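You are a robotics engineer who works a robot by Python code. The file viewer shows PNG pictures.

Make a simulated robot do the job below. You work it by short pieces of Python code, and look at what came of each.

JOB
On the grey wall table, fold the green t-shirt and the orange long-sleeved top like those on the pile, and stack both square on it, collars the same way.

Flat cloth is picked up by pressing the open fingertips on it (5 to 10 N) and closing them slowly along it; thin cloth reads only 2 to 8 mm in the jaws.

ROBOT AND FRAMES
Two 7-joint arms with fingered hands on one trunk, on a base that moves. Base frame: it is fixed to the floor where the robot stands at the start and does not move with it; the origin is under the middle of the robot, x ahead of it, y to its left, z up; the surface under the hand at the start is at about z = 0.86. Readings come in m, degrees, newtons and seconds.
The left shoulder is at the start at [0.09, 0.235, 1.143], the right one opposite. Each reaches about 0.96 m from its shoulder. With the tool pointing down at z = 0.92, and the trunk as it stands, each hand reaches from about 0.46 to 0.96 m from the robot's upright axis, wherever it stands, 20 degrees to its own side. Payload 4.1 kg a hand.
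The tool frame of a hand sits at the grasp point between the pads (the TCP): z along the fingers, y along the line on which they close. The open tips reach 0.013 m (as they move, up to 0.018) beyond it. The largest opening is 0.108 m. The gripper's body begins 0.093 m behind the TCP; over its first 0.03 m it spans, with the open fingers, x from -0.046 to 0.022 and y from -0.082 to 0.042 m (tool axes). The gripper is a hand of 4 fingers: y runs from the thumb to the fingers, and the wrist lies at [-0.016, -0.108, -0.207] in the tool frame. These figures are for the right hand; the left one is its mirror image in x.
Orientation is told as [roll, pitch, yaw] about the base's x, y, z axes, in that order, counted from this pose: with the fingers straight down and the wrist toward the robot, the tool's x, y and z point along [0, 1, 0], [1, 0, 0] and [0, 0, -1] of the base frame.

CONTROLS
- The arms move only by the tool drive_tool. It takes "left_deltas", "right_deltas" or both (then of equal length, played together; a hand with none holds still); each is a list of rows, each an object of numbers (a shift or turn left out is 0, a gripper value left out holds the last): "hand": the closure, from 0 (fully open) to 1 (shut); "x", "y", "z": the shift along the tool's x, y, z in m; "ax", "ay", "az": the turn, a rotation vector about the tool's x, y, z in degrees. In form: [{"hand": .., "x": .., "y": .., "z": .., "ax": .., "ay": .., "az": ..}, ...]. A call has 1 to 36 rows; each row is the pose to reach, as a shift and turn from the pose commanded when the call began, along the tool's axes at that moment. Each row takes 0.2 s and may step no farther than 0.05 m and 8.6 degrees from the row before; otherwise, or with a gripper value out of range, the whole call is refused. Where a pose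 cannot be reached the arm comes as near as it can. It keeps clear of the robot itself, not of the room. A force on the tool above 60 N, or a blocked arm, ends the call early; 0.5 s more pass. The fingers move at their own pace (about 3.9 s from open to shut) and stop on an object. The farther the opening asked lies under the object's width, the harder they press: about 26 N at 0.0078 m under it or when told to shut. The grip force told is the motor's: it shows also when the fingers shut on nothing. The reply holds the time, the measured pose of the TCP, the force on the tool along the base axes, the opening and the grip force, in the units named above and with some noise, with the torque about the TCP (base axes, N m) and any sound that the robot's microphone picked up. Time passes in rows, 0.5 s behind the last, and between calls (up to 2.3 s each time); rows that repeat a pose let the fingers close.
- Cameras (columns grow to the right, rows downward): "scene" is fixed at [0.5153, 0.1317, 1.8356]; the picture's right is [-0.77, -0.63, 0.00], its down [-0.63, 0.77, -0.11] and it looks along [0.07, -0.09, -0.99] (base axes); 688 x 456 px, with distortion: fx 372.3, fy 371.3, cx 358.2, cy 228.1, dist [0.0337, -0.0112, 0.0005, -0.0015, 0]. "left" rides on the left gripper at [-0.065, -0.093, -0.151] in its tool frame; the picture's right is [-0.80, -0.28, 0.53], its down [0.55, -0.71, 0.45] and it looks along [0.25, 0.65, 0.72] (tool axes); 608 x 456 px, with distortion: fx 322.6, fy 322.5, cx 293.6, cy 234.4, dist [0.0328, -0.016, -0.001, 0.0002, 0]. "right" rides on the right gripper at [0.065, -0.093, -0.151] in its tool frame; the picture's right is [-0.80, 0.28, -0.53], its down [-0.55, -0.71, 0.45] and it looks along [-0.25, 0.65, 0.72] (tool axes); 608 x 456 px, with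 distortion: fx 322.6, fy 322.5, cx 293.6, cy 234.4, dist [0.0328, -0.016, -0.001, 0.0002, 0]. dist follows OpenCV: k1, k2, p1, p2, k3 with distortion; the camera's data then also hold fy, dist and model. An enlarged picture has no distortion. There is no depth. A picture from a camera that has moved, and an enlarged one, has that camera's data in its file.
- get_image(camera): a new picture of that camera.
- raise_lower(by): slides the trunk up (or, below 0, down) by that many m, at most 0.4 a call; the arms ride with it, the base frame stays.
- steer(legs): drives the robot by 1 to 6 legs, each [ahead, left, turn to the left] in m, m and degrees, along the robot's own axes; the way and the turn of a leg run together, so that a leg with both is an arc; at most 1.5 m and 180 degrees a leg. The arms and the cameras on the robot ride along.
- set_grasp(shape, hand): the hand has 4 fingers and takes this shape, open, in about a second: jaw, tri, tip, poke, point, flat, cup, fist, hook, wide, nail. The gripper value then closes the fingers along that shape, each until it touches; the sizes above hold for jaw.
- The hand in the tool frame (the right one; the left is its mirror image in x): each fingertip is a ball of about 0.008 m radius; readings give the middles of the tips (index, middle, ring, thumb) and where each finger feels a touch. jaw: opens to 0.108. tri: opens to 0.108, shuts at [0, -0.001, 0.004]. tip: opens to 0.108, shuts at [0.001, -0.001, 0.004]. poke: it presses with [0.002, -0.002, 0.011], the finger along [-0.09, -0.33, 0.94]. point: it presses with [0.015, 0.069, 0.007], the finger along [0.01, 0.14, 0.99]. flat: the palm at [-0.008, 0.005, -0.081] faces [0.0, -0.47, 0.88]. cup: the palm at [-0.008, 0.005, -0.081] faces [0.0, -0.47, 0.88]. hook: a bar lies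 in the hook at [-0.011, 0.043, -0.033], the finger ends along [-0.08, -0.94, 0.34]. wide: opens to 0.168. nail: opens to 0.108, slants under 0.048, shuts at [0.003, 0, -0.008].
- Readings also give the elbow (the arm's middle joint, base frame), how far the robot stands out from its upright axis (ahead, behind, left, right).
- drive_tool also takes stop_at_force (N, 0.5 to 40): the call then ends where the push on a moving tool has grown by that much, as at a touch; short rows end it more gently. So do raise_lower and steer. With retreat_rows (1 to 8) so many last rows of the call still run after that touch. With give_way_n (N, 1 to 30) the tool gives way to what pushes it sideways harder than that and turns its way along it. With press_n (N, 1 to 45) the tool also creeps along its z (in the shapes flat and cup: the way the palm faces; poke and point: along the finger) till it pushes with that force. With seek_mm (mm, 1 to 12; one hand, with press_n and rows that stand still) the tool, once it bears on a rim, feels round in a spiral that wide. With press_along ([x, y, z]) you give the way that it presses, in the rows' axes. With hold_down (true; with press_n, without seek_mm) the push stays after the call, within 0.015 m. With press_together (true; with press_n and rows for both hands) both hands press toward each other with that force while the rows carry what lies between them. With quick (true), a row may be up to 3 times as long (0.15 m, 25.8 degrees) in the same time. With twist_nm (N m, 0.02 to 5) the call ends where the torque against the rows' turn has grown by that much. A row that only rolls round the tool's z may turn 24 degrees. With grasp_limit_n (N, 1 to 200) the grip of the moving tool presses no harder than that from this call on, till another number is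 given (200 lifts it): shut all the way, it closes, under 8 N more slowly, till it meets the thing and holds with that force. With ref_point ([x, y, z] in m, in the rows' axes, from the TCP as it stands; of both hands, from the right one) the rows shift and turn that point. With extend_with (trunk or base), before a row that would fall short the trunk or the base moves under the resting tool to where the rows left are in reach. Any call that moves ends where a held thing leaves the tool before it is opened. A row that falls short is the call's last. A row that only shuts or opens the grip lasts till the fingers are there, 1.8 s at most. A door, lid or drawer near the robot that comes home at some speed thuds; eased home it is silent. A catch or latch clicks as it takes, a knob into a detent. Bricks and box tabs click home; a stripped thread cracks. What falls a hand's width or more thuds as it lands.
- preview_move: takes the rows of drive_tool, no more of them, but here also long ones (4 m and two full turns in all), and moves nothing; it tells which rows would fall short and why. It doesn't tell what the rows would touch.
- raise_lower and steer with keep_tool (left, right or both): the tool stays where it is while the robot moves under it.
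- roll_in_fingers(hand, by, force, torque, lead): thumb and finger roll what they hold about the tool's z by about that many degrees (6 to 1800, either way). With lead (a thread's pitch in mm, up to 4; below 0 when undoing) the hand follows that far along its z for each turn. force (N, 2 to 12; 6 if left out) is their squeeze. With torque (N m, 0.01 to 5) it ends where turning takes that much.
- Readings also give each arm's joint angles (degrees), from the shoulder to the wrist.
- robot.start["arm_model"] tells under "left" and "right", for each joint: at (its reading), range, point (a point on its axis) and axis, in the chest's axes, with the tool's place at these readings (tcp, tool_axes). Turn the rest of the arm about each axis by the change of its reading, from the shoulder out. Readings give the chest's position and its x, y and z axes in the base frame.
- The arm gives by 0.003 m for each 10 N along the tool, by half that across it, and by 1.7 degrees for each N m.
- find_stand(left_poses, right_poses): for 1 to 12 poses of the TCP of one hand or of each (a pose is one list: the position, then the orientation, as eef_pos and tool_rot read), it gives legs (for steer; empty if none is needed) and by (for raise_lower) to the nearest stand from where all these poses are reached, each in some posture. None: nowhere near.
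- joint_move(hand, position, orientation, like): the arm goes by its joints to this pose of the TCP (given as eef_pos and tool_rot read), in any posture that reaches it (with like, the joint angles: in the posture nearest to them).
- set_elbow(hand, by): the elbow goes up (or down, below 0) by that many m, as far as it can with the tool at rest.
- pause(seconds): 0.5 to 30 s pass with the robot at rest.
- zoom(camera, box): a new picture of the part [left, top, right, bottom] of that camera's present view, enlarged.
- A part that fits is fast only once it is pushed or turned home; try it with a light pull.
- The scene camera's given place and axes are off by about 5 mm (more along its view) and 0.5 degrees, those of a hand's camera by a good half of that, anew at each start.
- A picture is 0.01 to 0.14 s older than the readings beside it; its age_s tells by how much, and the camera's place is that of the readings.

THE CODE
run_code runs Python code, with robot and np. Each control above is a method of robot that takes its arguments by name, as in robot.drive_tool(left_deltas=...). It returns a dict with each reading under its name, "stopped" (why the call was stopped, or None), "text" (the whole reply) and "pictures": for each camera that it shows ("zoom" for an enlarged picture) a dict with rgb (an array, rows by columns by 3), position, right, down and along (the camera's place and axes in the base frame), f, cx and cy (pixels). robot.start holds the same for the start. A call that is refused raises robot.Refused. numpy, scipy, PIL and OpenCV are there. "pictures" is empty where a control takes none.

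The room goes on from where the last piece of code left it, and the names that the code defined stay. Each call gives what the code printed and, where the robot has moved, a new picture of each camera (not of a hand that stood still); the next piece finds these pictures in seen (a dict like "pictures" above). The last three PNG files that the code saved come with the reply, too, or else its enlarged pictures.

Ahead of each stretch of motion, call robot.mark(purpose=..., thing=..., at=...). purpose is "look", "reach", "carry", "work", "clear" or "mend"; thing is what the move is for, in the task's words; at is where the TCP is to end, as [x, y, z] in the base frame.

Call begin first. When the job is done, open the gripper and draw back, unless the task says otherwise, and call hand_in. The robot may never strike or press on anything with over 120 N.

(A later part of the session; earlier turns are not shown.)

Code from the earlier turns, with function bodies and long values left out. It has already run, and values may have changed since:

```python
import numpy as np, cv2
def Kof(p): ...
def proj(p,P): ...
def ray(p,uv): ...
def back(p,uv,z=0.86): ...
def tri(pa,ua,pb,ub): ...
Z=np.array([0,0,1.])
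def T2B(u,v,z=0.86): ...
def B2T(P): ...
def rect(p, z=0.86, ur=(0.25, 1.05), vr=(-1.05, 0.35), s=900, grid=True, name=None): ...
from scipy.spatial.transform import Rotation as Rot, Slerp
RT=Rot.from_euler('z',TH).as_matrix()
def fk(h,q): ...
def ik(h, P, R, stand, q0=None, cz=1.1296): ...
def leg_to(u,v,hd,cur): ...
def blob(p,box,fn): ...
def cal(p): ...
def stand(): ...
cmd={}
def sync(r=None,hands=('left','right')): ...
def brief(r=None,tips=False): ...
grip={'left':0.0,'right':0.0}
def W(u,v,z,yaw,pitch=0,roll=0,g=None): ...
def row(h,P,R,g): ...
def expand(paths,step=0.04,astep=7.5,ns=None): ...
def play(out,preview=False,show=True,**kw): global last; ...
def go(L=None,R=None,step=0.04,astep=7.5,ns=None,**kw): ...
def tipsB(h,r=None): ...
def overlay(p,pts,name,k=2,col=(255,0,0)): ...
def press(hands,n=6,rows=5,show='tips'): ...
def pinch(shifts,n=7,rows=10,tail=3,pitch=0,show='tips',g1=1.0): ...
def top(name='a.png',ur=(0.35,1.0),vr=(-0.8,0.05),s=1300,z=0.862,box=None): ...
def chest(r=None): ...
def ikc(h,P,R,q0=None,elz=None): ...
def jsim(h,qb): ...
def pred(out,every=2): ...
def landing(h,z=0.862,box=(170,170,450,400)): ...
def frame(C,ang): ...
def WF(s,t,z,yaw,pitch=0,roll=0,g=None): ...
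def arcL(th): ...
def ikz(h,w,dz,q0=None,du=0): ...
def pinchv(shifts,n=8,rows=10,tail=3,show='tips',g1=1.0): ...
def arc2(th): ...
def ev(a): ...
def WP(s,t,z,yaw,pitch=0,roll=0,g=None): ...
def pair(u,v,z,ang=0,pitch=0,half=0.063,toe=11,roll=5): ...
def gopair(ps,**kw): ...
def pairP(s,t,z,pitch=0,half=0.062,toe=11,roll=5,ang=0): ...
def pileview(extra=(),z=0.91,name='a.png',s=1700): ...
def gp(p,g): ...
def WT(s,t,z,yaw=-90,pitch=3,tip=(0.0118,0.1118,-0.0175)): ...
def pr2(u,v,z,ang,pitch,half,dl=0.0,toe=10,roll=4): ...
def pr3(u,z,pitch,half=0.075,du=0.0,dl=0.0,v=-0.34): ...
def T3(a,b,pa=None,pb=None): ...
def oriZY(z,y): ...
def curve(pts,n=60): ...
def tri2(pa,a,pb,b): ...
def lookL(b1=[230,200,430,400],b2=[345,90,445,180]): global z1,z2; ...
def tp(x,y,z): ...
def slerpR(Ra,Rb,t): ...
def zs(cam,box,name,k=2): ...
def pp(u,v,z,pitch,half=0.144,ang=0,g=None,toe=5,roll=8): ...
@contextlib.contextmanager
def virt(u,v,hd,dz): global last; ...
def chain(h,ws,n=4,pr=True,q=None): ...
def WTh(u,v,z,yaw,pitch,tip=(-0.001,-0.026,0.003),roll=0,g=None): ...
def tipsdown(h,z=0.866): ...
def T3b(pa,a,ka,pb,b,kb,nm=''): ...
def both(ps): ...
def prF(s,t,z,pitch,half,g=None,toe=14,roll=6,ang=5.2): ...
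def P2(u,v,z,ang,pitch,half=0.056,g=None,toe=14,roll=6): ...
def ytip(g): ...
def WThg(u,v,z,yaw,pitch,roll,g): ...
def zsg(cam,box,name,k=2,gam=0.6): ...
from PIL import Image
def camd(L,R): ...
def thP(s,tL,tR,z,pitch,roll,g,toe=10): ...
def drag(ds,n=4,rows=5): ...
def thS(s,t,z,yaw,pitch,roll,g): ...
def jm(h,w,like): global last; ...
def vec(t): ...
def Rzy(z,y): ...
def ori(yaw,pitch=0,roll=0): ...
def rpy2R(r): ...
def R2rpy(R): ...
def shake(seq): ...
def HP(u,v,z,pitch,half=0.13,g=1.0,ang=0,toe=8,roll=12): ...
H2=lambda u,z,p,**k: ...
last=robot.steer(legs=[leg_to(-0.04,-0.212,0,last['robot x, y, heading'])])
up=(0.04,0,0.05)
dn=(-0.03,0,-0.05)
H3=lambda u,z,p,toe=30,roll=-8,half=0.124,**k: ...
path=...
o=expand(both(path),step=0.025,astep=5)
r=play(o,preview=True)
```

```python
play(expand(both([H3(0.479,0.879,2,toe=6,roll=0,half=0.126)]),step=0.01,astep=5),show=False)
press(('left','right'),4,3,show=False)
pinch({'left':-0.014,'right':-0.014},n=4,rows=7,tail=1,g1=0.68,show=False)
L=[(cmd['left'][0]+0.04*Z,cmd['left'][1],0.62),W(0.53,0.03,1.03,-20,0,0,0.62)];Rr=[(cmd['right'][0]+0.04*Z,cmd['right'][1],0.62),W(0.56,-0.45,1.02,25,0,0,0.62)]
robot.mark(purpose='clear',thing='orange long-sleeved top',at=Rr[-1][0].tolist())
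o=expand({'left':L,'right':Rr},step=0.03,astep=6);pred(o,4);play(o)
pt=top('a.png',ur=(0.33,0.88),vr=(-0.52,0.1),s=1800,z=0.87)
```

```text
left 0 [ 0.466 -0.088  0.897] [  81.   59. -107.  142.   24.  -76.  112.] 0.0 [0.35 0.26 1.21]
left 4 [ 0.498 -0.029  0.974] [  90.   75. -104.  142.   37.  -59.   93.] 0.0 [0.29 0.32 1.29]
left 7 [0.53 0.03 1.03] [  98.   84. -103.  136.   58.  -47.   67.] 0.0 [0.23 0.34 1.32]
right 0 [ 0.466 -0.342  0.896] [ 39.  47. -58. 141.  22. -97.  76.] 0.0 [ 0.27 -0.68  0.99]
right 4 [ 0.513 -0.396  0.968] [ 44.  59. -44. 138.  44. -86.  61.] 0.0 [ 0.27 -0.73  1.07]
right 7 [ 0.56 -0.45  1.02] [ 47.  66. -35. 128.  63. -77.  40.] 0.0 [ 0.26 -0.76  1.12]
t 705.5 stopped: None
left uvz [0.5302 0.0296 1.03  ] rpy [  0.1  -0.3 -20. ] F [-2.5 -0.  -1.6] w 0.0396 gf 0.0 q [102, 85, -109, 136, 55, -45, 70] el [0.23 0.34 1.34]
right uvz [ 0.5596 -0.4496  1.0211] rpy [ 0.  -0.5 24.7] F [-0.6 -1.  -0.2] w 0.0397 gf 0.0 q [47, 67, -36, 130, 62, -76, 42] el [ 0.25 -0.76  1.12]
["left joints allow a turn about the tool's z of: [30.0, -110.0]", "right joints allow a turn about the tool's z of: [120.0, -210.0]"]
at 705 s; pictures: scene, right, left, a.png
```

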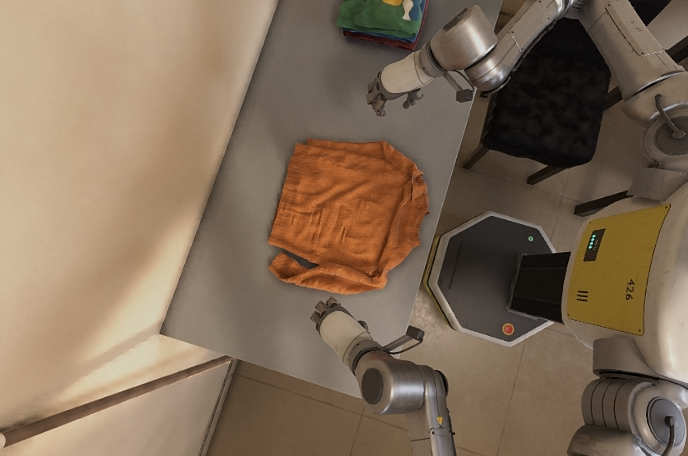

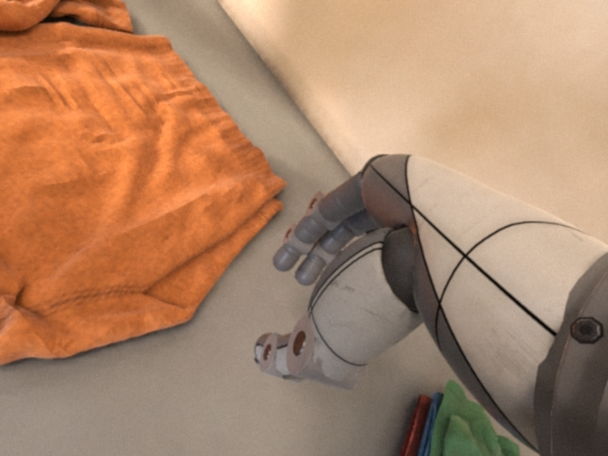

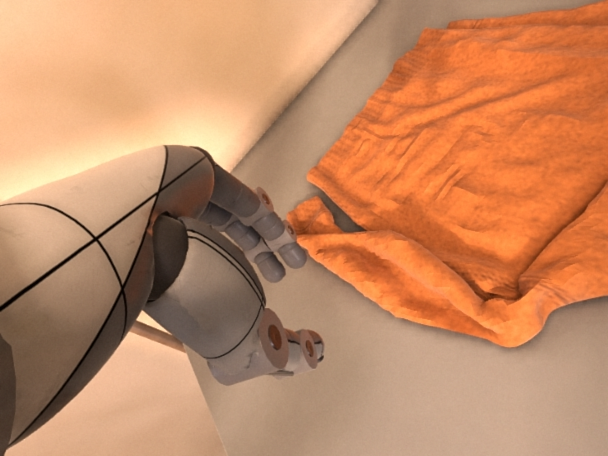

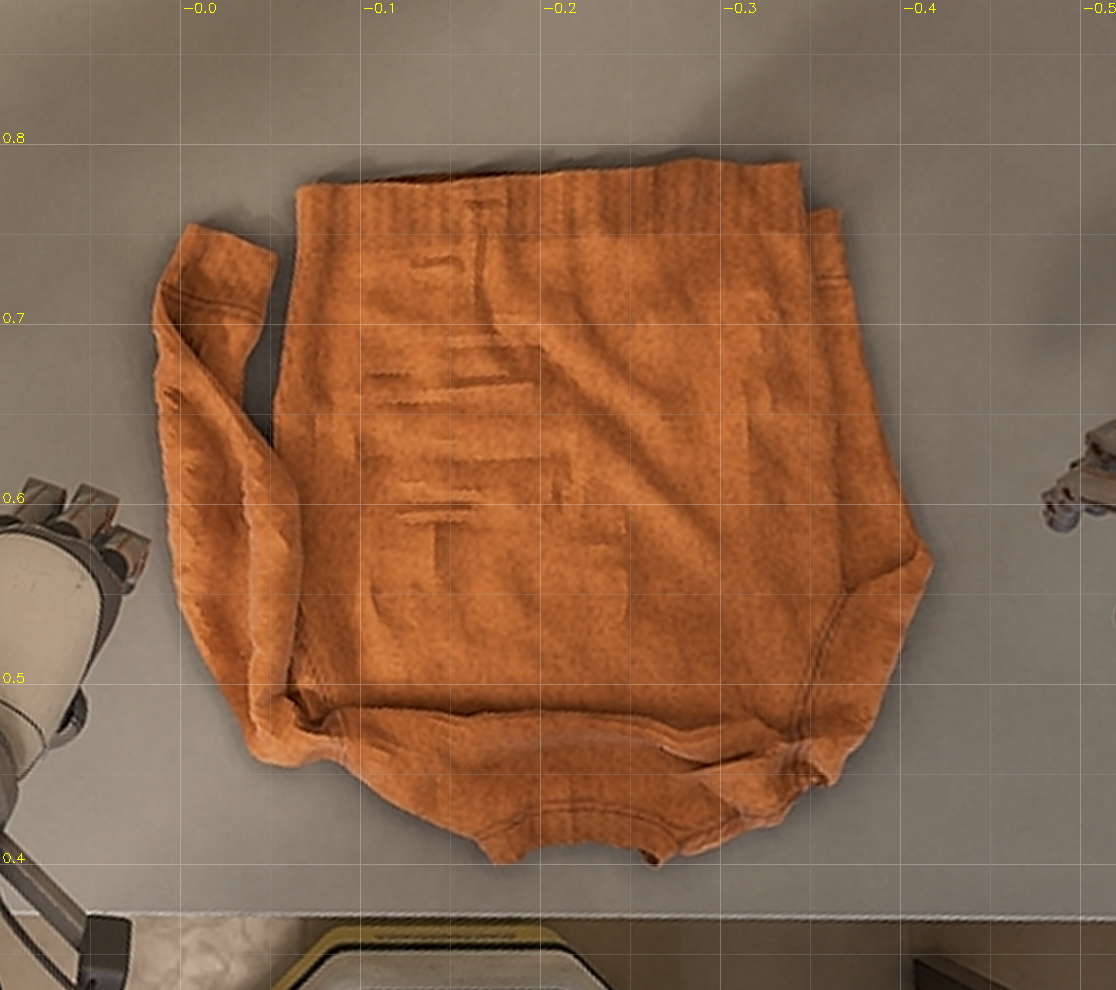

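```python
path=[(W(0.49,-0.10,0.96,-14,0,-3,0.7),W(0.50,-0.34,0.96,16,0,3,0.7)),HP(0.478,-0.215,0.91,2,half=0.068,toe=9,roll=4,g=0.72),HP(0.478,-0.215,0.881,2,half=0.068,toe=9,roll=4,g=0.72)]
print([round(camd(*p),3) for p in path])
o=expand(both(path),step=0.025,astep=6);pred(o,4)
robot.mark(purpose='work',thing='orange long-sleeved top',at=path[-1][0][0].tolist())
play(o,show=False);press(('left','right'),5,5,show=False)
pinch({'left':-0.010,'right':-0.010},n=5,rows=6,tail=1,g1=0.53,show='tips')
```

```text
[np.float64(0.178), np.float64(0.059), np.float64(0.059)]
left 0 [0.524 0.011 1.02 ] [ 100.   82. -108.  137.   52.  -46.   75.] 0.0 [0.24 0.33 1.33]
left 4 [ 0.501 -0.063  0.98 ] [  93.   71. -105.  140.   40.  -56.   94.] 0.0 [0.31 0.3  1.3 ]
left 8 [ 0.484 -0.124  0.935] [  87.   58. -105.  140.   31.  -67.  109.] 0.0 [0.36 0.25 1.25]
left 12 [ 0.478 -0.147  0.881] [  81.   51. -106.  136.   22.  -72.  115.] 0.0 [0.38 0.22 1.2 ]
right 0 [ 0.551 -0.434  1.011] [ 47.  65. -38. 130.  59. -77.  45.] 0.0 [ 0.26 -0.76  1.11]
right 4 [ 0.517 -0.371  0.977] [ 46.  57. -44. 137.  47. -85.  60.] 0.0 [ 0.29 -0.72  1.07]
right 8 [ 0.489 -0.312  0.935] [ 44.  46. -53. 139.  32. -93.  72.] 0.0 [ 0.3  -0.67  1.01]
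right 12 [ 0.478 -0.283  0.881] [ 40.  40. -61. 135.  19. -94.  76.] 0.0 [ 0.29 -0.64  0.97]
t 711.9 stopped: None
left uvz [ 0.4687 -0.1467  0.8752] rpy [-4.  -1.9 -9.2] F [ 2.7 -1.1  8. ] w 0.0519 gf 0.0 q [82, 50, -109, 138, 21, -73, 117] el [0.39 0.22 1.2 ]
   tips [[-0.0097, 0.0338, 0.0043], [0.0086, 0.0329, 0.0041], [0.0279, 0.0335, -0.0003], [0.0033, -0.0349, 0.0025]] {}
right uvz [ 0.4687 -0.2836  0.875 ] rpy [ 3.9 -2.2  8.9] F [3.1 0.5 4.5] w 0.0534 gf 6.6 q [40, 40, -63, 137, 18, -94, 78] el [ 0.29 -0.65  0.97]
   tips [[0.0092, 0.0335, 0.0035], [-0.0103, 0.0337, 0.0038], [-0.0286, 0.0332, 0.0001], [-0.0042, -0.0371, 0.0023]] {}
["left joints allow a turn about the tool's z of: [310.0, -70.0]", "right joints allow a turn about the tool's z of: [30.0, -270.0]"]
at 712 s; pictures: scene, right, left
```

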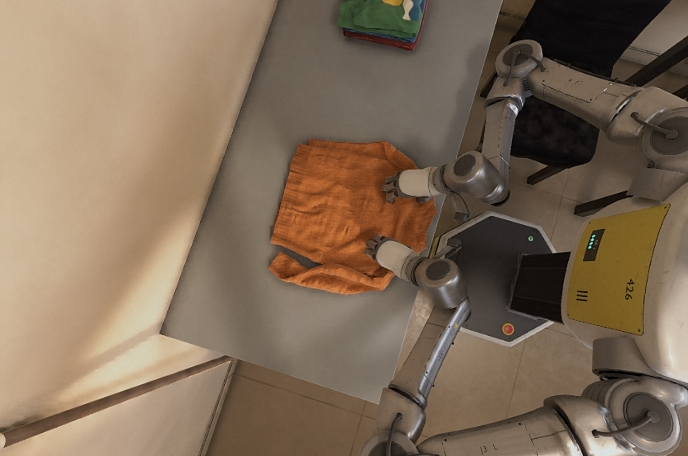

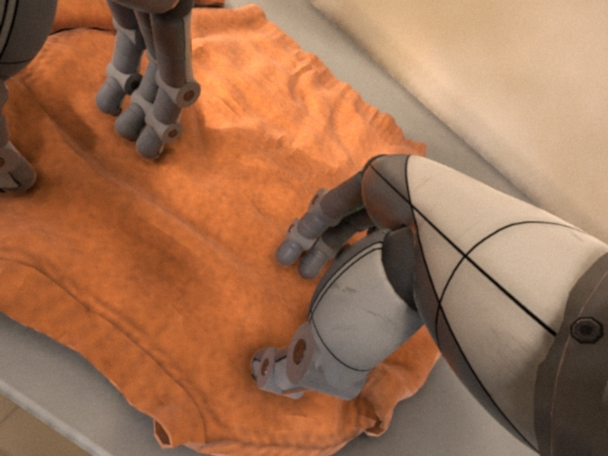

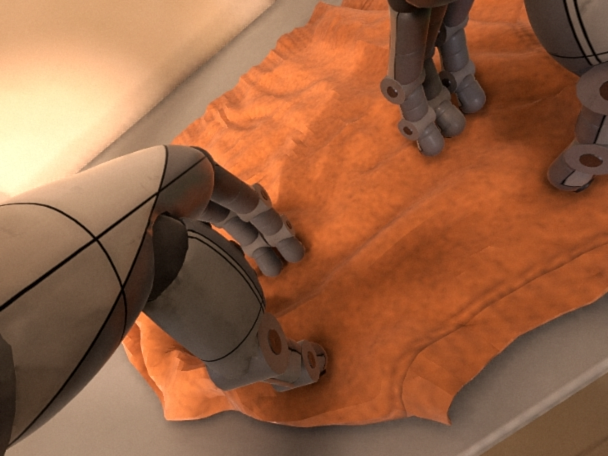

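```python
Lw=[W(0.50,-0.14,0.96,-12,2,0),W(0.66,-0.22,0.98,-50,2,0),W(0.745,-0.35,0.875,-85,2,0),W(0.745,-0.30,0.92,-85,15,0),W(0.745,-0.245,0.89,-85,35,0)]
Rw=[W(0.48,-0.29,0.96,12,2,0),W(0.50,-0.39,0.96,55,2,0),W(0.49,-0.385,0.875,85,2,0),W(0.49,-0.30,0.95,85,-10,0),W(0.49,-0.22,0.895,85,-25,0)]
for st in ((-0.038,-0.209,0,0),(0.0,-0.28,0,0),(0.02,-0.30,0,0)):
    print(st)
    with virt(*st):
        chain('left',Lw);chain('right',Rw)
```

```text
(-0.038, -0.209, 0, 0)
left [ 0.5  -0.14  0.96] [  94.   55. -105.  138.   37.  -69.  108.] 0.0 0.0 [0.37 0.22 1.28]
left [ 0.66 -0.22  0.98] [ 101.   42. -106.   99.   77.  -26.   40.] 0.0 0.0 [0.41 0.13 1.31]
left [ 0.745 -0.35   0.875] [ 83.  -2. -47.  21.  91. -61. -58.] 0.012 3.9 [ 0.41 -0.11  1.14]
left [ 0.745 -0.3    0.92 ] [ 87.   1. -30.   8.  95. -69. -76.] 0.0 0.0 [ 0.42 -0.09  1.18]
left [ 0.745 -0.245  0.89 ] [ 78.  10. -41.   9. 130. -72. -94.] 0.0 0.0 [ 0.43 -0.02  1.13]
right [ 0.48 -0.29  0.96] [  50.   42.  -55.  140.   32. -102.   75.] 0.0 0.0 [ 0.34 -0.64  1.03]
right [ 0.5  -0.39  0.96] [ 42.  66. -41. 133.  70. -62.  16.] 0.0 0.0 [ 0.24 -0.76  1.1 ]
right [ 0.49  -0.385  0.875] [ 41.  61. -45. 121.  90. -61. -28.] 0.0 0.0 [ 0.25 -0.75  1.07]
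right [ 0.49 -0.3   0.95] [ 59.  51. -51. 124.  84. -76.  -5.] 0.0 0.0 [ 0.35 -0.67  1.1 ]
right [ 0.49  -0.22   0.895] [ 67.  33. -65. 113.  75. -85.   4.] 0.0 0.0 [ 0.4  -0.56  1.09]
(0.0, -0.28, 0, 0)
left [ 0.5  -0.14  0.96] [ 121.   56. -146.  143.   16.  -48.  133.] 0.002 0.3 [0.37 0.13 1.41]
left [ 0.66 -0.22  0.98] [ 116.   46. -138.  102.   12.    3.  109.] 0.0 0.0 [0.41 0.07 1.39]
left [ 0.745 -0.35   0.875] [  94.   15. -135.   42.   15.   46.   88.] 0.0 0.0 [ 0.47 -0.08  1.2 ]
left [ 0.745 -0.3    0.92 ] [  91.   30. -123.   56.   16.   44.   76.] 0.0 0.0 [0.47 0.01 1.22]
left [ 0.745 -0.245  0.89 ] [  76.   35. -109.   52.   24.   54.   58.] 0.0 0.0 [0.45 0.07 1.13]
right [ 0.48 -0.29  0.96] [  52.   28.  -60.  140.   27. -114.   80.] 0.0 0.0 [ 0.4  -0.63  1.  ]
right [ 0.5  -0.39  0.96] [ 41.  53. -40. 140.  59. -75.  26.] 0.0 0.0 [ 0.31 -0.78  1.04]
right [ 0.49  -0.385  0.875] [ 39.  52. -45. 129.  77. -66. -14.] 0.0 0.0 [ 0.31 -0.78  1.02]
right [ 0.49 -0.3   0.95] [ 59.  40. -51. 127.  76. -82.   5.] 0.0 0.0 [ 0.41 -0.69  1.07]
right [ 0.49  -0.22   0.895] [ 67.  23. -64. 112.  70. -90.  11.] 0.0 0.0 [ 0.45 -0.57  1.07]
(0.02, -0.3, 0, 0)
left [ 0.5  -0.14  0.96] [ 119.   62. -146.  143.   15.  -44.  127.] 0.016 3.1 [0.37 0.14 1.4 ]
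left [ 0.66 -0.22  0.98] [ 116.   50. -139.  107.   12.    0.  106.] 0.0 0.0 [0.42 0.08 1.39]
left [ 0.745 -0.35   0.875] [  96.   21. -133.   54.   13.   40.   85.] 0.0 0.0 [ 0.49 -0.07  1.23]
left [ 0.745 -0.3    0.92 ] [  92.   35. -121.   64.   15.   41.   75.] 0.0 0.0 [0.48 0.02 1.23]
left [ 0.745 -0.245  0.89 ] [  75.   41. -108.   60.   22.   52.   57.] 0.0 0.0 [0.46 0.08 1.14]
right [ 0.48 -0.29  0.96] [  58.   28.  -67.  142.   30. -114.   89.] 0.0 0.0 [ 0.44 -0.63  1.03]
right [ 0.5  -0.39  0.96] [  30.   24.  -21.  142.   50. -106.   14.] 0.0 0.0 [ 0.32 -0.66  0.9 ]
right [ 0.49  -0.385  0.875] [ 24.  27. -23. 131.  65. -96. -19.] 0.0 0.0 [ 0.28 -0.69  0.88]
right [ 0.49 -0.3   0.95] [  44.   18.  -33.  128.   64. -110.    1.] 0.0 0.0 [ 0.39 -0.6   0.94]
right [ 0.49  -0.22   0.895] [  51.    7.  -49.  111.   55. -112.    4.] 0.0 0.0 [ 0.41 -0.52  0.96]
at 712 s; pictures: none, as the robot has not moved
```

```python
with virt(0.015,-0.28,0,0):
    for w_ in (W(0.72,-0.31,0.97,-75,2,0),W(0.745,-0.35,0.875,-85,2,0),W(0.745,-0.30,0.92,-85,15,0),W(0.745,-0.245,0.89,-85,35,0)):
        for elz in (1.1,1.18):
            q,e,er,el=ikc('left',w_[0],w_[1],[80,30,-60,60,100,-50,-40],elz);print(B2T(w_[0])[0].round(3),q.round(0),round(e,3),round(er,1),el.round(2))
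L=[(cmd['left'][0]+0.04*Z,cmd['left'][1],0.6),W(0.57,-0.18,0.97,-30,0,0,0.66),W(0.665,-0.24,0.98,-72,-8,0,0.7)]
Rr=[(cmd['right'][0]+0.04*Z,cmd['right'][1],0.6),W(0.47,-0.33,0.96,42,0,0,0.66),W(0.45,-0.335,0.97,76,0,0,0.7)]
o=expand({'left':L,'right':Rr},step=0.03,astep=7);pred(o,3)
```

```text
[ 0.72 -0.31  0.97] [ 69.  29. -49.  84.  81. -68. -15.] 0.0 0.0 [0.47 0.04 1.1 ]
[ 0.72 -0.31  0.97] [ 80.  36. -69.  85.  95. -53. -14.] 0.0 0.0 [0.47 0.06 1.18]
[ 0.745 -0.35   0.875] [ 73.  19. -60.  61.  94. -60. -39.] 0.0 0.0 [ 0.48 -0.03  1.1 ]
[ 0.745 -0.35   0.875] [ 86.  22. -86.  59. 122. -46. -46.] 0.0 0.0 [ 0.49 -0.04  1.18]
[ 0.745 -0.3    0.92 ] [ 69.  30. -54.  71. 105. -56. -46.] 0.0 0.0 [0.46 0.05 1.1 ]
[ 0.745 -0.3    0.92 ] [ 81.  34. -78.  68. 131. -44. -56.] 0.0 0.0 [0.48 0.05 1.18]
[ 0.745 -0.245  0.89 ] [ 66.  37. -62.  61. 147. -52. -82.] 0.0 0.0 [0.45 0.1  1.1 ]
[ 0.745 -0.245  0.89 ] [ 72.  38. -76.  57. 163. -51. -91.] 0.0 0.0 [0.46 0.09 1.13]
left 0 [ 0.469 -0.147  0.895] [  84.   52. -108.  138.   24.  -72.  117.] 0.0 [0.38 0.22 1.22]
left 3 [ 0.509 -0.16   0.937] [  91.   53. -105.  133.   34.  -61.  104.] 0.0 [0.38 0.21 1.26]
left 6 [ 0.57 -0.18  0.97] [  98.   51. -106.  122.   48.  -46.   84.] 0.0 [0.39 0.19 1.3 ]
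left 9 [ 0.611 -0.206  0.974] [ 102.   46. -105.  108.   72.  -34.   48.] 0.0 [0.4  0.15 1.32]
left 12 [ 0.651 -0.231  0.979] [ 95.  38. -90.  89.  99. -46.   3.] 0.0 [0.42 0.11 1.27]
left 13 [ 0.665 -0.24   0.98 ] [ 94.  34. -86.  81. 105. -52. -10.] 0.0 [0.43 0.09 1.26]
right 0 [ 0.469 -0.284  0.895] [ 42.  41. -61. 138.  21. -96.  78.] 0.0 [ 0.3  -0.65  0.98]
right 3 [ 0.469 -0.302  0.933] [ 45.  48. -55. 141.  33. -88.  66.] 0.0 [ 0.3  -0.68  1.02]
right 6 [ 0.47 -0.33  0.96] [ 47.  58. -49. 141.  52. -75.  44.] 0.0 [ 0.29 -0.72  1.08]
right 9 [ 0.461 -0.332  0.964] [ 48.  61. -47. 139.  64. -68.  27.] 0.0 [ 0.28 -0.74  1.09]
right 12 [ 0.453 -0.334  0.969] [ 49.  62. -45. 137.  78. -65.   9.] 0.0 [ 0.28 -0.74  1.11]
right 13 [ 0.45  -0.335  0.97 ] [ 50.  63. -44. 136.  82. -65.   3.] 0.0 [ 0.28 -0.74  1.11]
at 712 s; pictures: none, as the robot has not moved
```

```python
robot.mark(purpose='reach',thing='orange long-sleeved top',at=T2B(0.745,-0.35,0.9).tolist())
play(o,show=False)
last=robot.steer(legs=[leg_to(0.012,-0.278,0,last['robot x, y, heading'])]);sync();print(stand());brief()
pt=top('a.png',ur=(0.33,0.88),vr=(-0.52,0.1),s=1800,z=0.87)
```

```text
(np.float64(0.007588096769326839), np.float64(-0.28153449306864575), np.float64(0.0))
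t 717.6 stopped: None
left uvz [ 0.7141 -0.3058  0.9782] rpy [  0.3   8.  -71.6] F [ 0.4 -2.4  0.7] w 0.0319 gf 0.0 q [101, 34, -96, 83, 113, -44, -11] el [0.47 0.01 1.3 ]
right uvz [ 0.4998 -0.402   0.9685] rpy [-0.3 -0.1 76.1] F [ 0.7 -1.5 -1.2] w 0.0337 gf 0.0 q [52, 64, -47, 138, 82, -63, 4] el [ 0.33 -0.81  1.12]
at 718 s; pictures: scene, right, left, a.png
```

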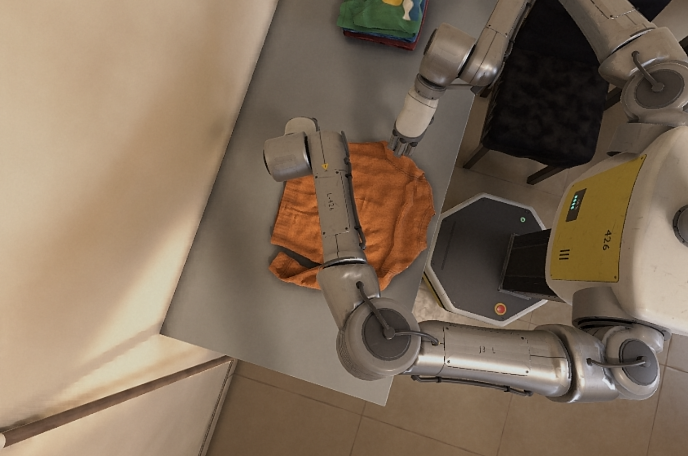

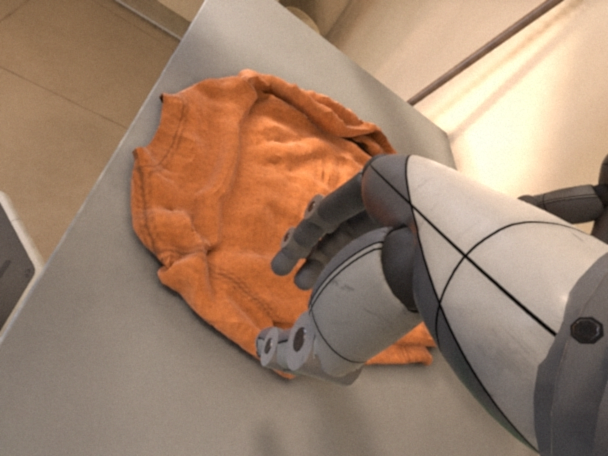

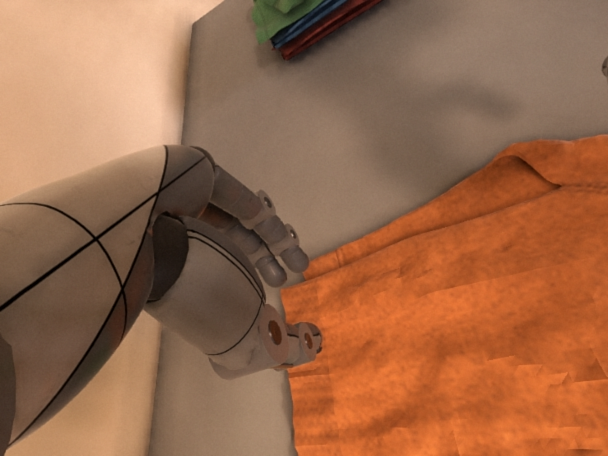

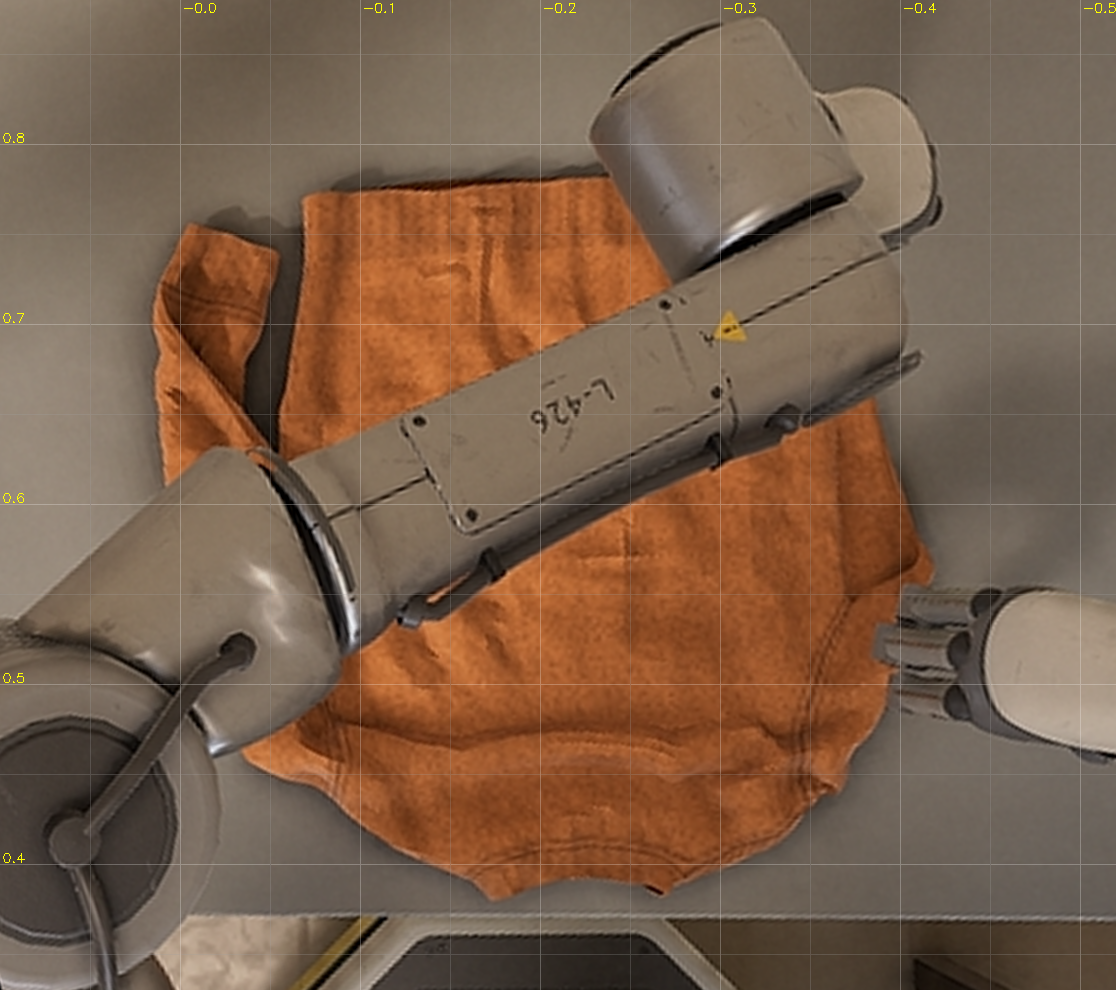

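```python
a_=rect(seen['left'],z=0.867,ur=(0.52,0.82),vr=(-0.45,-0.25),s=3000);b_=rect(seen['right'],z=0.869,ur=(0.36,0.66),vr=(-0.45,-0.25),s=3000)
Image.fromarray(np.hstack([a_,b_])).save('a.png')
```

```text
Traceback (most recent call last):
  File "code261", line 2, in <module>
    Image.fromarray(np.hstack([a_,b_])).save('a.png')
                    ~~~~~~~~~^^^^^^^^^
ValueError: all the input array dimensions except for the concatenation axis must match exactly, but along dimension 0, the array at index 0 has size 899 and the array at index 1 has size 900
at 718 s; pictures: none, as the robot has not moved
```

```python
def side(ims,name='a.png'):
    h_=min(i.shape[0] for i in ims);Image.fromarray(np.hstack([i[:h_] for i in ims])).save(name)
side([a_,b_])
```

```text
at 718 s; pictures: a.png
```

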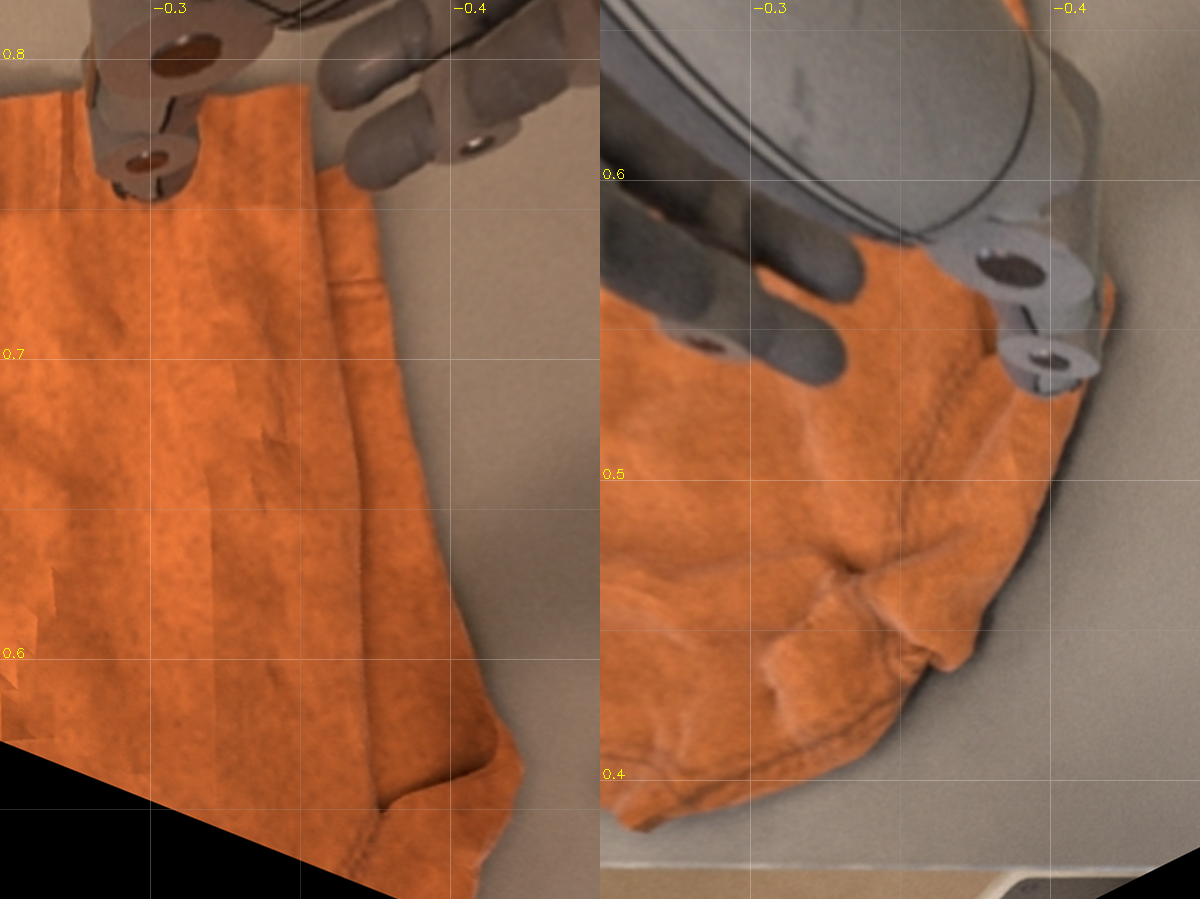

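```python
L=[W(0.738,-0.35,0.925,-84,2,0,0.6),W(0.745,-0.359,0.90,-86,1,0,0.6),W(0.745,-0.359,0.88,-86,0,0,0.6)]
Rr=[W(0.48,-0.382,0.925,73,3,0,0.72),W(0.4745,-0.376,0.90,72,5,0,0.72),W(0.4745,-0.376,0.881,72,5,0,0.72)]
o=expand({'left':L,'right':Rr},step=0.018,astep=6);pred(o,3);play(o,show=False)
press(('left','right'),7,6,show='tips')
za=zs('left',[200,180,450,420],'a.png',1.5);zb=zs('right',[150,180,400,420],'b.png',1.5)
```

```text
left 0 [ 0.719 -0.315  0.968] [ 98.  33. -94.  79. 114. -44. -17.] 0.0 [0.48 0.01 1.27]
left 3 [ 0.733 -0.341  0.936] [ 90.  28. -86.  70. 117. -46. -33.] 0.0 [ 0.49 -0.01  1.22]
left 6 [ 0.745 -0.359  0.9  ] [ 86.  21. -82.  58. 119. -51. -44.] 0.0 [ 0.49 -0.04  1.18]
left 8 [ 0.745 -0.359  0.88 ] [ 85.  20. -82.  56. 118. -51. -45.] 0.0 [ 0.49 -0.05  1.17]
right 0 [ 0.496 -0.398  0.96 ] [ 50.  63. -48. 137.  79. -62.   5.] 0.0 [ 0.33 -0.81  1.11]
right 3 [ 0.484 -0.386  0.934] [ 46.  61. -49. 139.  71. -60.   9.] 0.0 [ 0.32 -0.81  1.08]
right 6 [ 0.474 -0.376  0.9  ] [ 40.  59. -51. 140.  62. -58.  10.] 0.0 [ 0.3  -0.81  1.05]
right 8 [ 0.474 -0.376  0.881] [ 38.  58. -52. 139.  60. -57.   9.] 0.0 [ 0.3  -0.81  1.04]
t 722.1 stopped: None
left uvz [ 0.7452 -0.359   0.8756] rpy [  0.2   0.1 -86. ] F [-2.1  0.2  7. ] w 0.0409 gf 0.1 q [85, 20, -82, 58, 117, -50, -44] el [ 0.49 -0.05  1.17]
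   tips [[-0.0081, 0.03, 0.0051], [0.0088, 0.0287, 0.0043], [0.0276, 0.0301, -0.0005], [0.0019, -0.0309, 0.0036]] {}
right uvz [ 0.4748 -0.3761  0.8751] rpy [-0.1 -4.9 72.1] F [ 1.5 -0.6  7.4] w 0.0315 gf 0.1 q [38, 58, -53, 139, 58, -56, 9] el [ 0.3  -0.81  1.04]
   tips [[0.0092, 0.0232, 0.004], [-0.0107, 0.0231, 0.0046], [-0.0269, 0.024, 0.0], [-0.0009, -0.0248, 0.0032]] {'right_touch': [None, None, None, [0.0016, -0.0265, 0.0132]]}
["left joints allow a turn about the tool's z of: [10.0, -20.0]", "right joints allow a turn about the tool's z of: [80.0, -220.0]"]
at 722 s; pictures: scene, right, left, a.png, b.png
```

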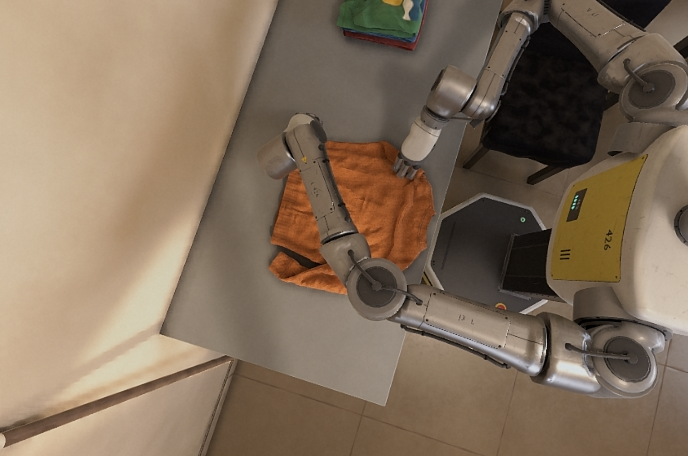

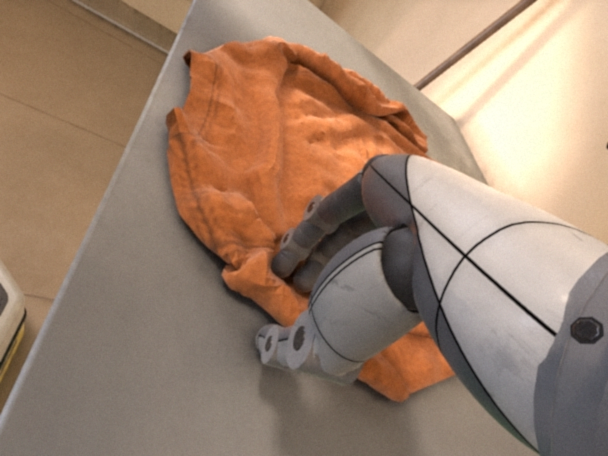

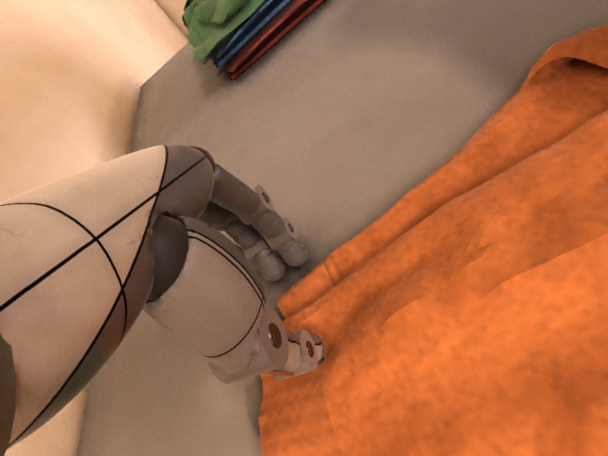

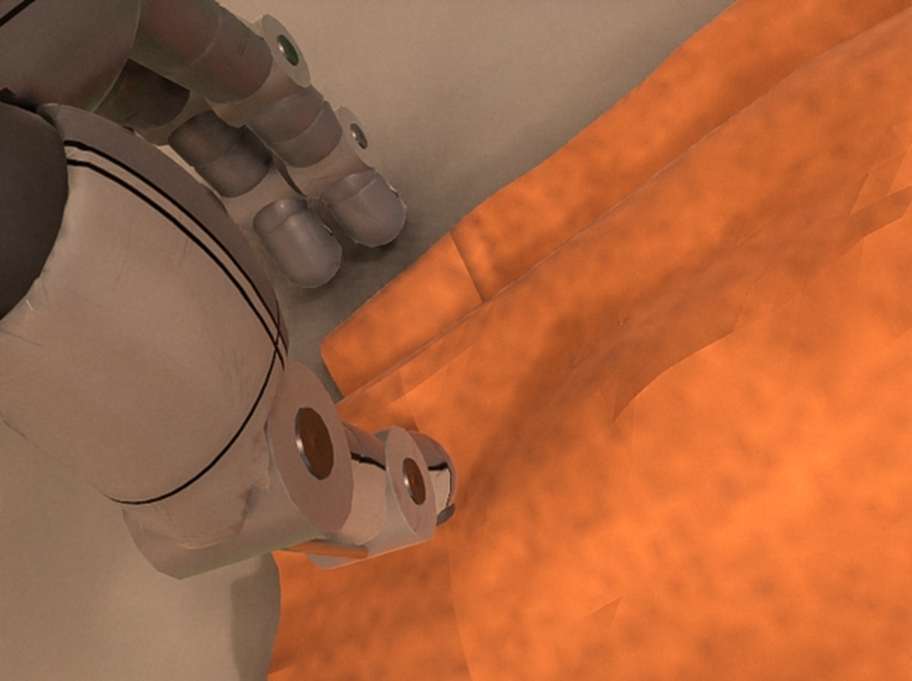

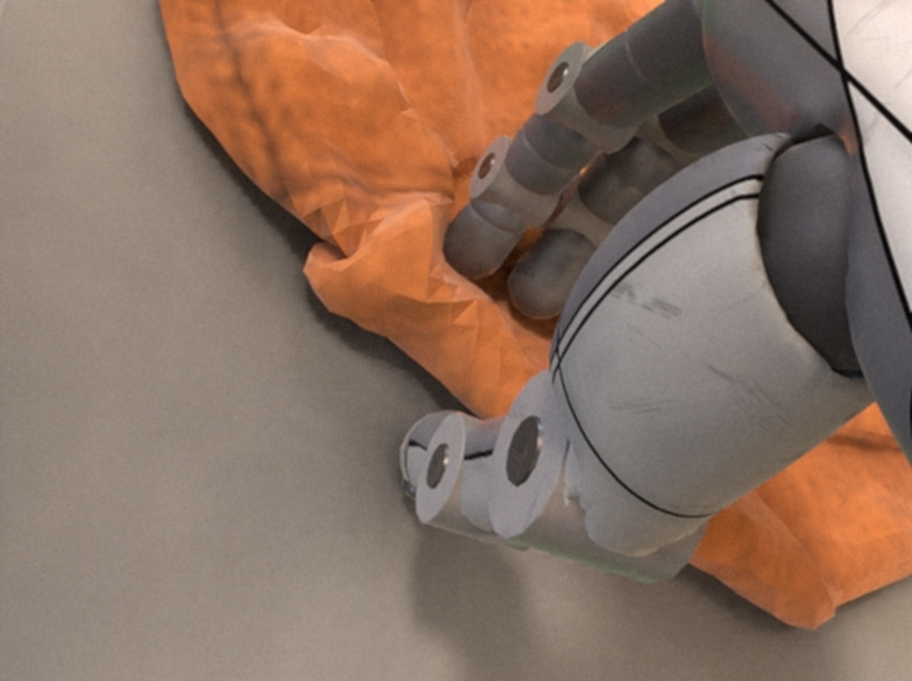

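```python
def pinch2(spec,n=8,rows=11,tail=3,g1=1.0):
    out={}
    for h,(s,dp) in spec.items():
        P,R_=cmd[h];g0=grip[h];R2=R_@Rot.from_euler('x',-dp,degrees=True).as_matrix()
        y=R_[:,1].copy();y[2]=0;y/=np.linalg.norm(y)
        o_=[(P,R2,None)]*2+[(P+y*s*(i/rows),R2,g0+(g1-g0)*i/rows) for i in range(1,rows+1)]
        out[h]=o_+[o_[-1]]*tail
    return play(out,press_n=n,show='tips')
print(R2rpy(RT.T@(cmd['left'][1]@Rot.from_euler('x',4,degrees=True).as_matrix())))
pinch2({'left':(-0.021,-4),'right':(0.012,0)})
za=zs('left',[200,180,450,420],'a.png',1.5);zb=zs('right',[150,180,400,420],'b.png',1.5)
```

```text
[  0.20051285   4.09997559 -85.98601294]
t 725.8 stopped: None
left uvz [ 0.7429 -0.3392  0.8733] rpy [ -0.1   3.6 -86.1] F [-3.  -1.3  9.2] w 0.0067 gf 25.6 q [85, 21, -84, 59, 115, -52, -42] el [ 0.49 -0.04  1.18]
   tips [[-0.0093, 0.0117, 0.0039], [0.0104, 0.0106, 0.0036], [0.0264, 0.0068, -0.0001], [-0.0018, -0.003, 0.0]] {'left_touch': [[-0.0058, 0.0139, 0.0119], None, None, None]}
right uvz [ 0.4785 -0.3641  0.8735] rpy [-0.2 -5.3 72.1] F [ 0.9 -3.3  8.3] w 0.009 gf 26.0 q [38, 56, -54, 138, 57, -57, 10] el [ 0.3  -0.8   1.03]
   tips [[0.0078, 0.0113, 0.003], [-0.0118, 0.0104, 0.003], [-0.0268, 0.006, 0.0005], [0.0017, -0.0052, -0.0002]] {}
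["left joints allow a turn about the tool's z of: [20.0, -20.0]", "right joints allow a turn about the tool's z of: [80.0, -220.0]"]
at 726 s; pictures: scene, right, left, a.png, b.png
```

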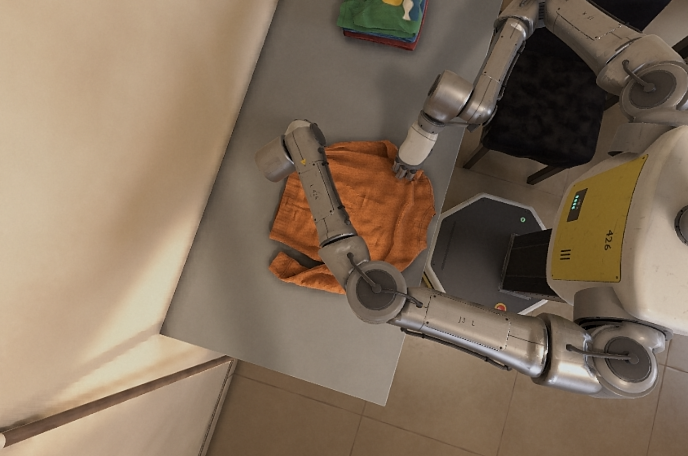

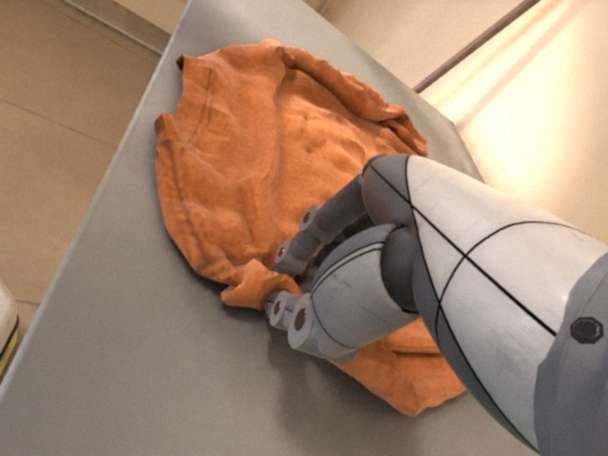

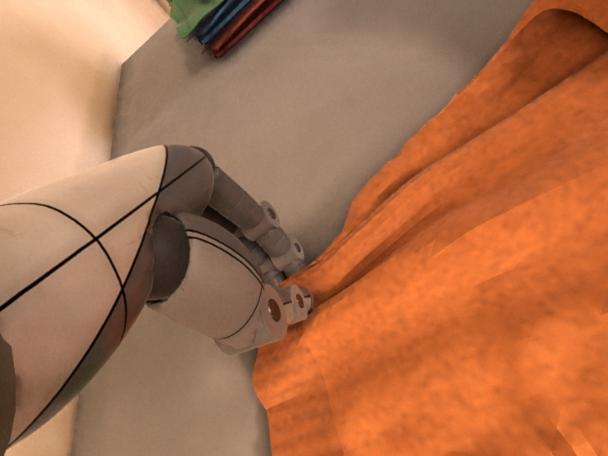

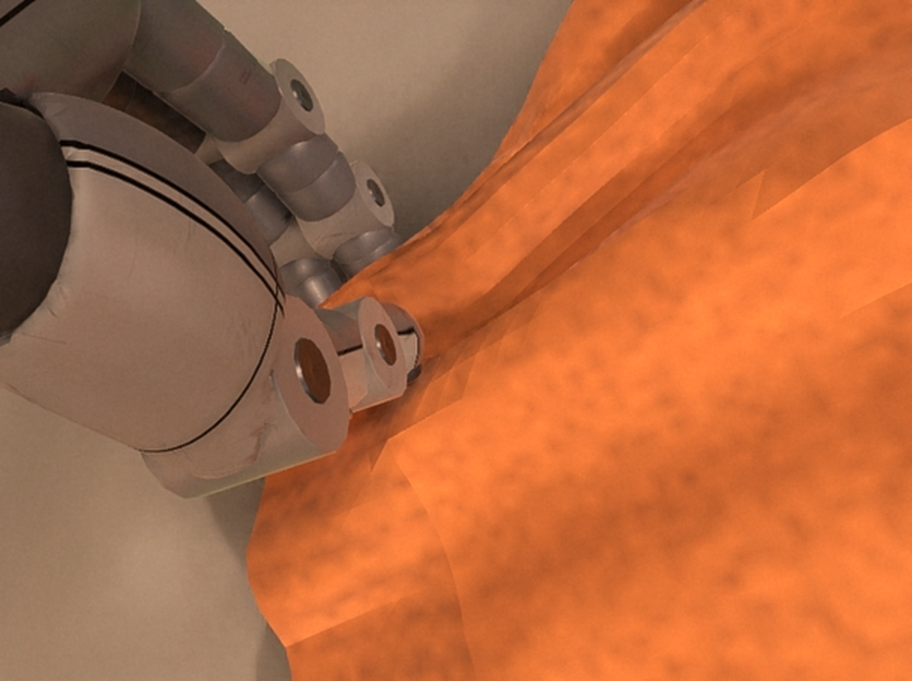

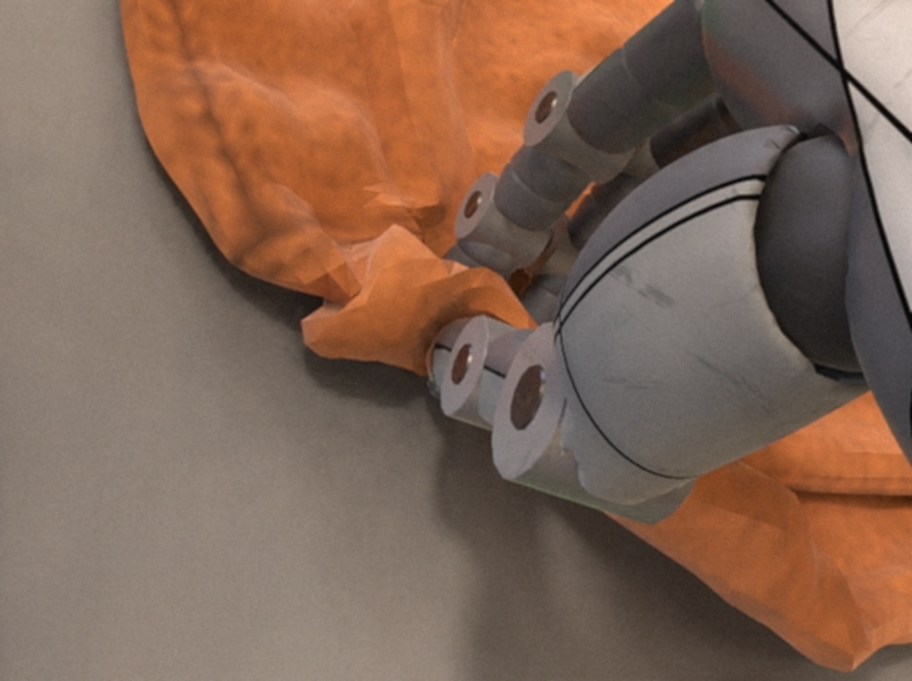

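```python
L=[W(0.743,-0.333,0.897,-87,4,0,1),W(0.744,-0.305,0.918,-88,16,0,1),W(0.745,-0.275,0.912,-88,28,0,1),W(0.746,-0.256,0.893,-88,36,0,1)]
Rr=[W(0.478,-0.356,0.903,76,0,0,1),W(0.479,-0.318,0.932,82,-13,0,1),W(0.48,-0.278,0.925,87,-27,0,1),W(0.481,-0.254,0.899,90,-38,0,1)]
o=expand({'left':L,'right':Rr},step=0.011,astep=5);pred(o,4);r=play(o,preview=True)
if 'every row is in reach' in r['text']:
    robot.mark(purpose='work',thing='orange long-sleeved top',at=L[-1][0].tolist());play(o,show='tips')
    pt=top('a.png',ur=(0.33,0.88),vr=(-0.52,0.1),s=1800,z=0.875)
```

```text
left 0 [ 0.743 -0.337  0.881] [ 84.  22. -82.  58. 117. -52. -45.] 0.0 [ 0.48 -0.03  1.17]
left 4 [ 0.743 -0.322  0.905] [ 81.  28. -75.  63. 121. -51. -51.] 0.0 [0.48 0.01 1.16]
left 8 [ 0.744 -0.298  0.917] [ 75.  32. -67.  64. 127. -52. -61.] 0.0 [0.47 0.05 1.14]
left 12 [ 0.745 -0.27   0.907] [ 67.  33. -57.  61. 133. -55. -73.] 0.0 [0.45 0.07 1.1 ]
left 15 [ 0.746 -0.256  0.893] [ 63.  32. -51.  56. 136. -60. -80.] 0.0 [0.44 0.07 1.07]
right 0 [ 0.478 -0.361  0.883] [ 41.  56. -54. 137.  60. -59.   9.] 0.0 [ 0.32 -0.79  1.04]
right 4 [ 0.478 -0.341  0.915] [ 53.  51. -57. 135.  69. -69.  11.] 0.0 [ 0.37 -0.75  1.07]
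right 8 [ 0.479 -0.308  0.93 ] [ 64.  42. -61. 130.  75. -80.  13.] 0.0 [ 0.43 -0.69  1.1 ]
right 12 [ 0.48  -0.272  0.919] [ 72.  31. -68. 121.  78. -90.  13.] 0.0 [ 0.47 -0.6   1.12]
right 15 [ 0.481 -0.254  0.899] [ 75.  24. -73. 114.  78. -94.  13.] 0.0 [ 0.48 -0.55  1.12]
16 rows; every row is in reach
left fingertips at the last pose, as now bent (base frame): [[0.784, 0.034, 0.892], [0.8, 0.042, 0.891], [0.814, 0.056, 0.891], [0.784, 0.05, 0.886]]
right fingertips at the last pose, as now bent (base frame): [[0.534, -0.048, 0.886], [0.55, -0.042, 0.888], [0.565, -0.037, 0.892], [0.542, -0.056, 0.898]]
t 731.7 stopped: None
left uvz [ 0.7463 -0.2544  0.8879] rpy [  0.1 -35.8 -87.9] F [-3.1  1.2 -0.5] w 0.003 gf 25.9 q [62, 33, -51, 59, 135, -58, -79] el [0.44 0.08 1.07]
   tips [[-0.0108, 0.0109, 0.0042], [0.0097, 0.0104, 0.0056], [0.0271, 0.0038, 0.0002], [-0.0015, -0.0031, 0.0012]] {}
right uvz [ 0.4817 -0.2533  0.8956] rpy [ 0.5 38.3 90.1] F [0.  0.  0.2] w 0.0025 gf 25.9 q [76, 24, -74, 114, 79, -94, 14] el [ 0.48 -0.55  1.12]
   tips [[0.0013, 0.0111, 0.0041], [-0.0099, 0.006, 0.0033], [-0.0277, 0.0031, 0.0005], [0.0014, -0.0058, 0.0009]] {}
["left joints allow a turn about the tool's z of: [20.0, -90.0]", "right joints allow a turn about the tool's z of: [130.0, -120.0]"]
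at 732 s; pictures: scene, right, left, a.png
```

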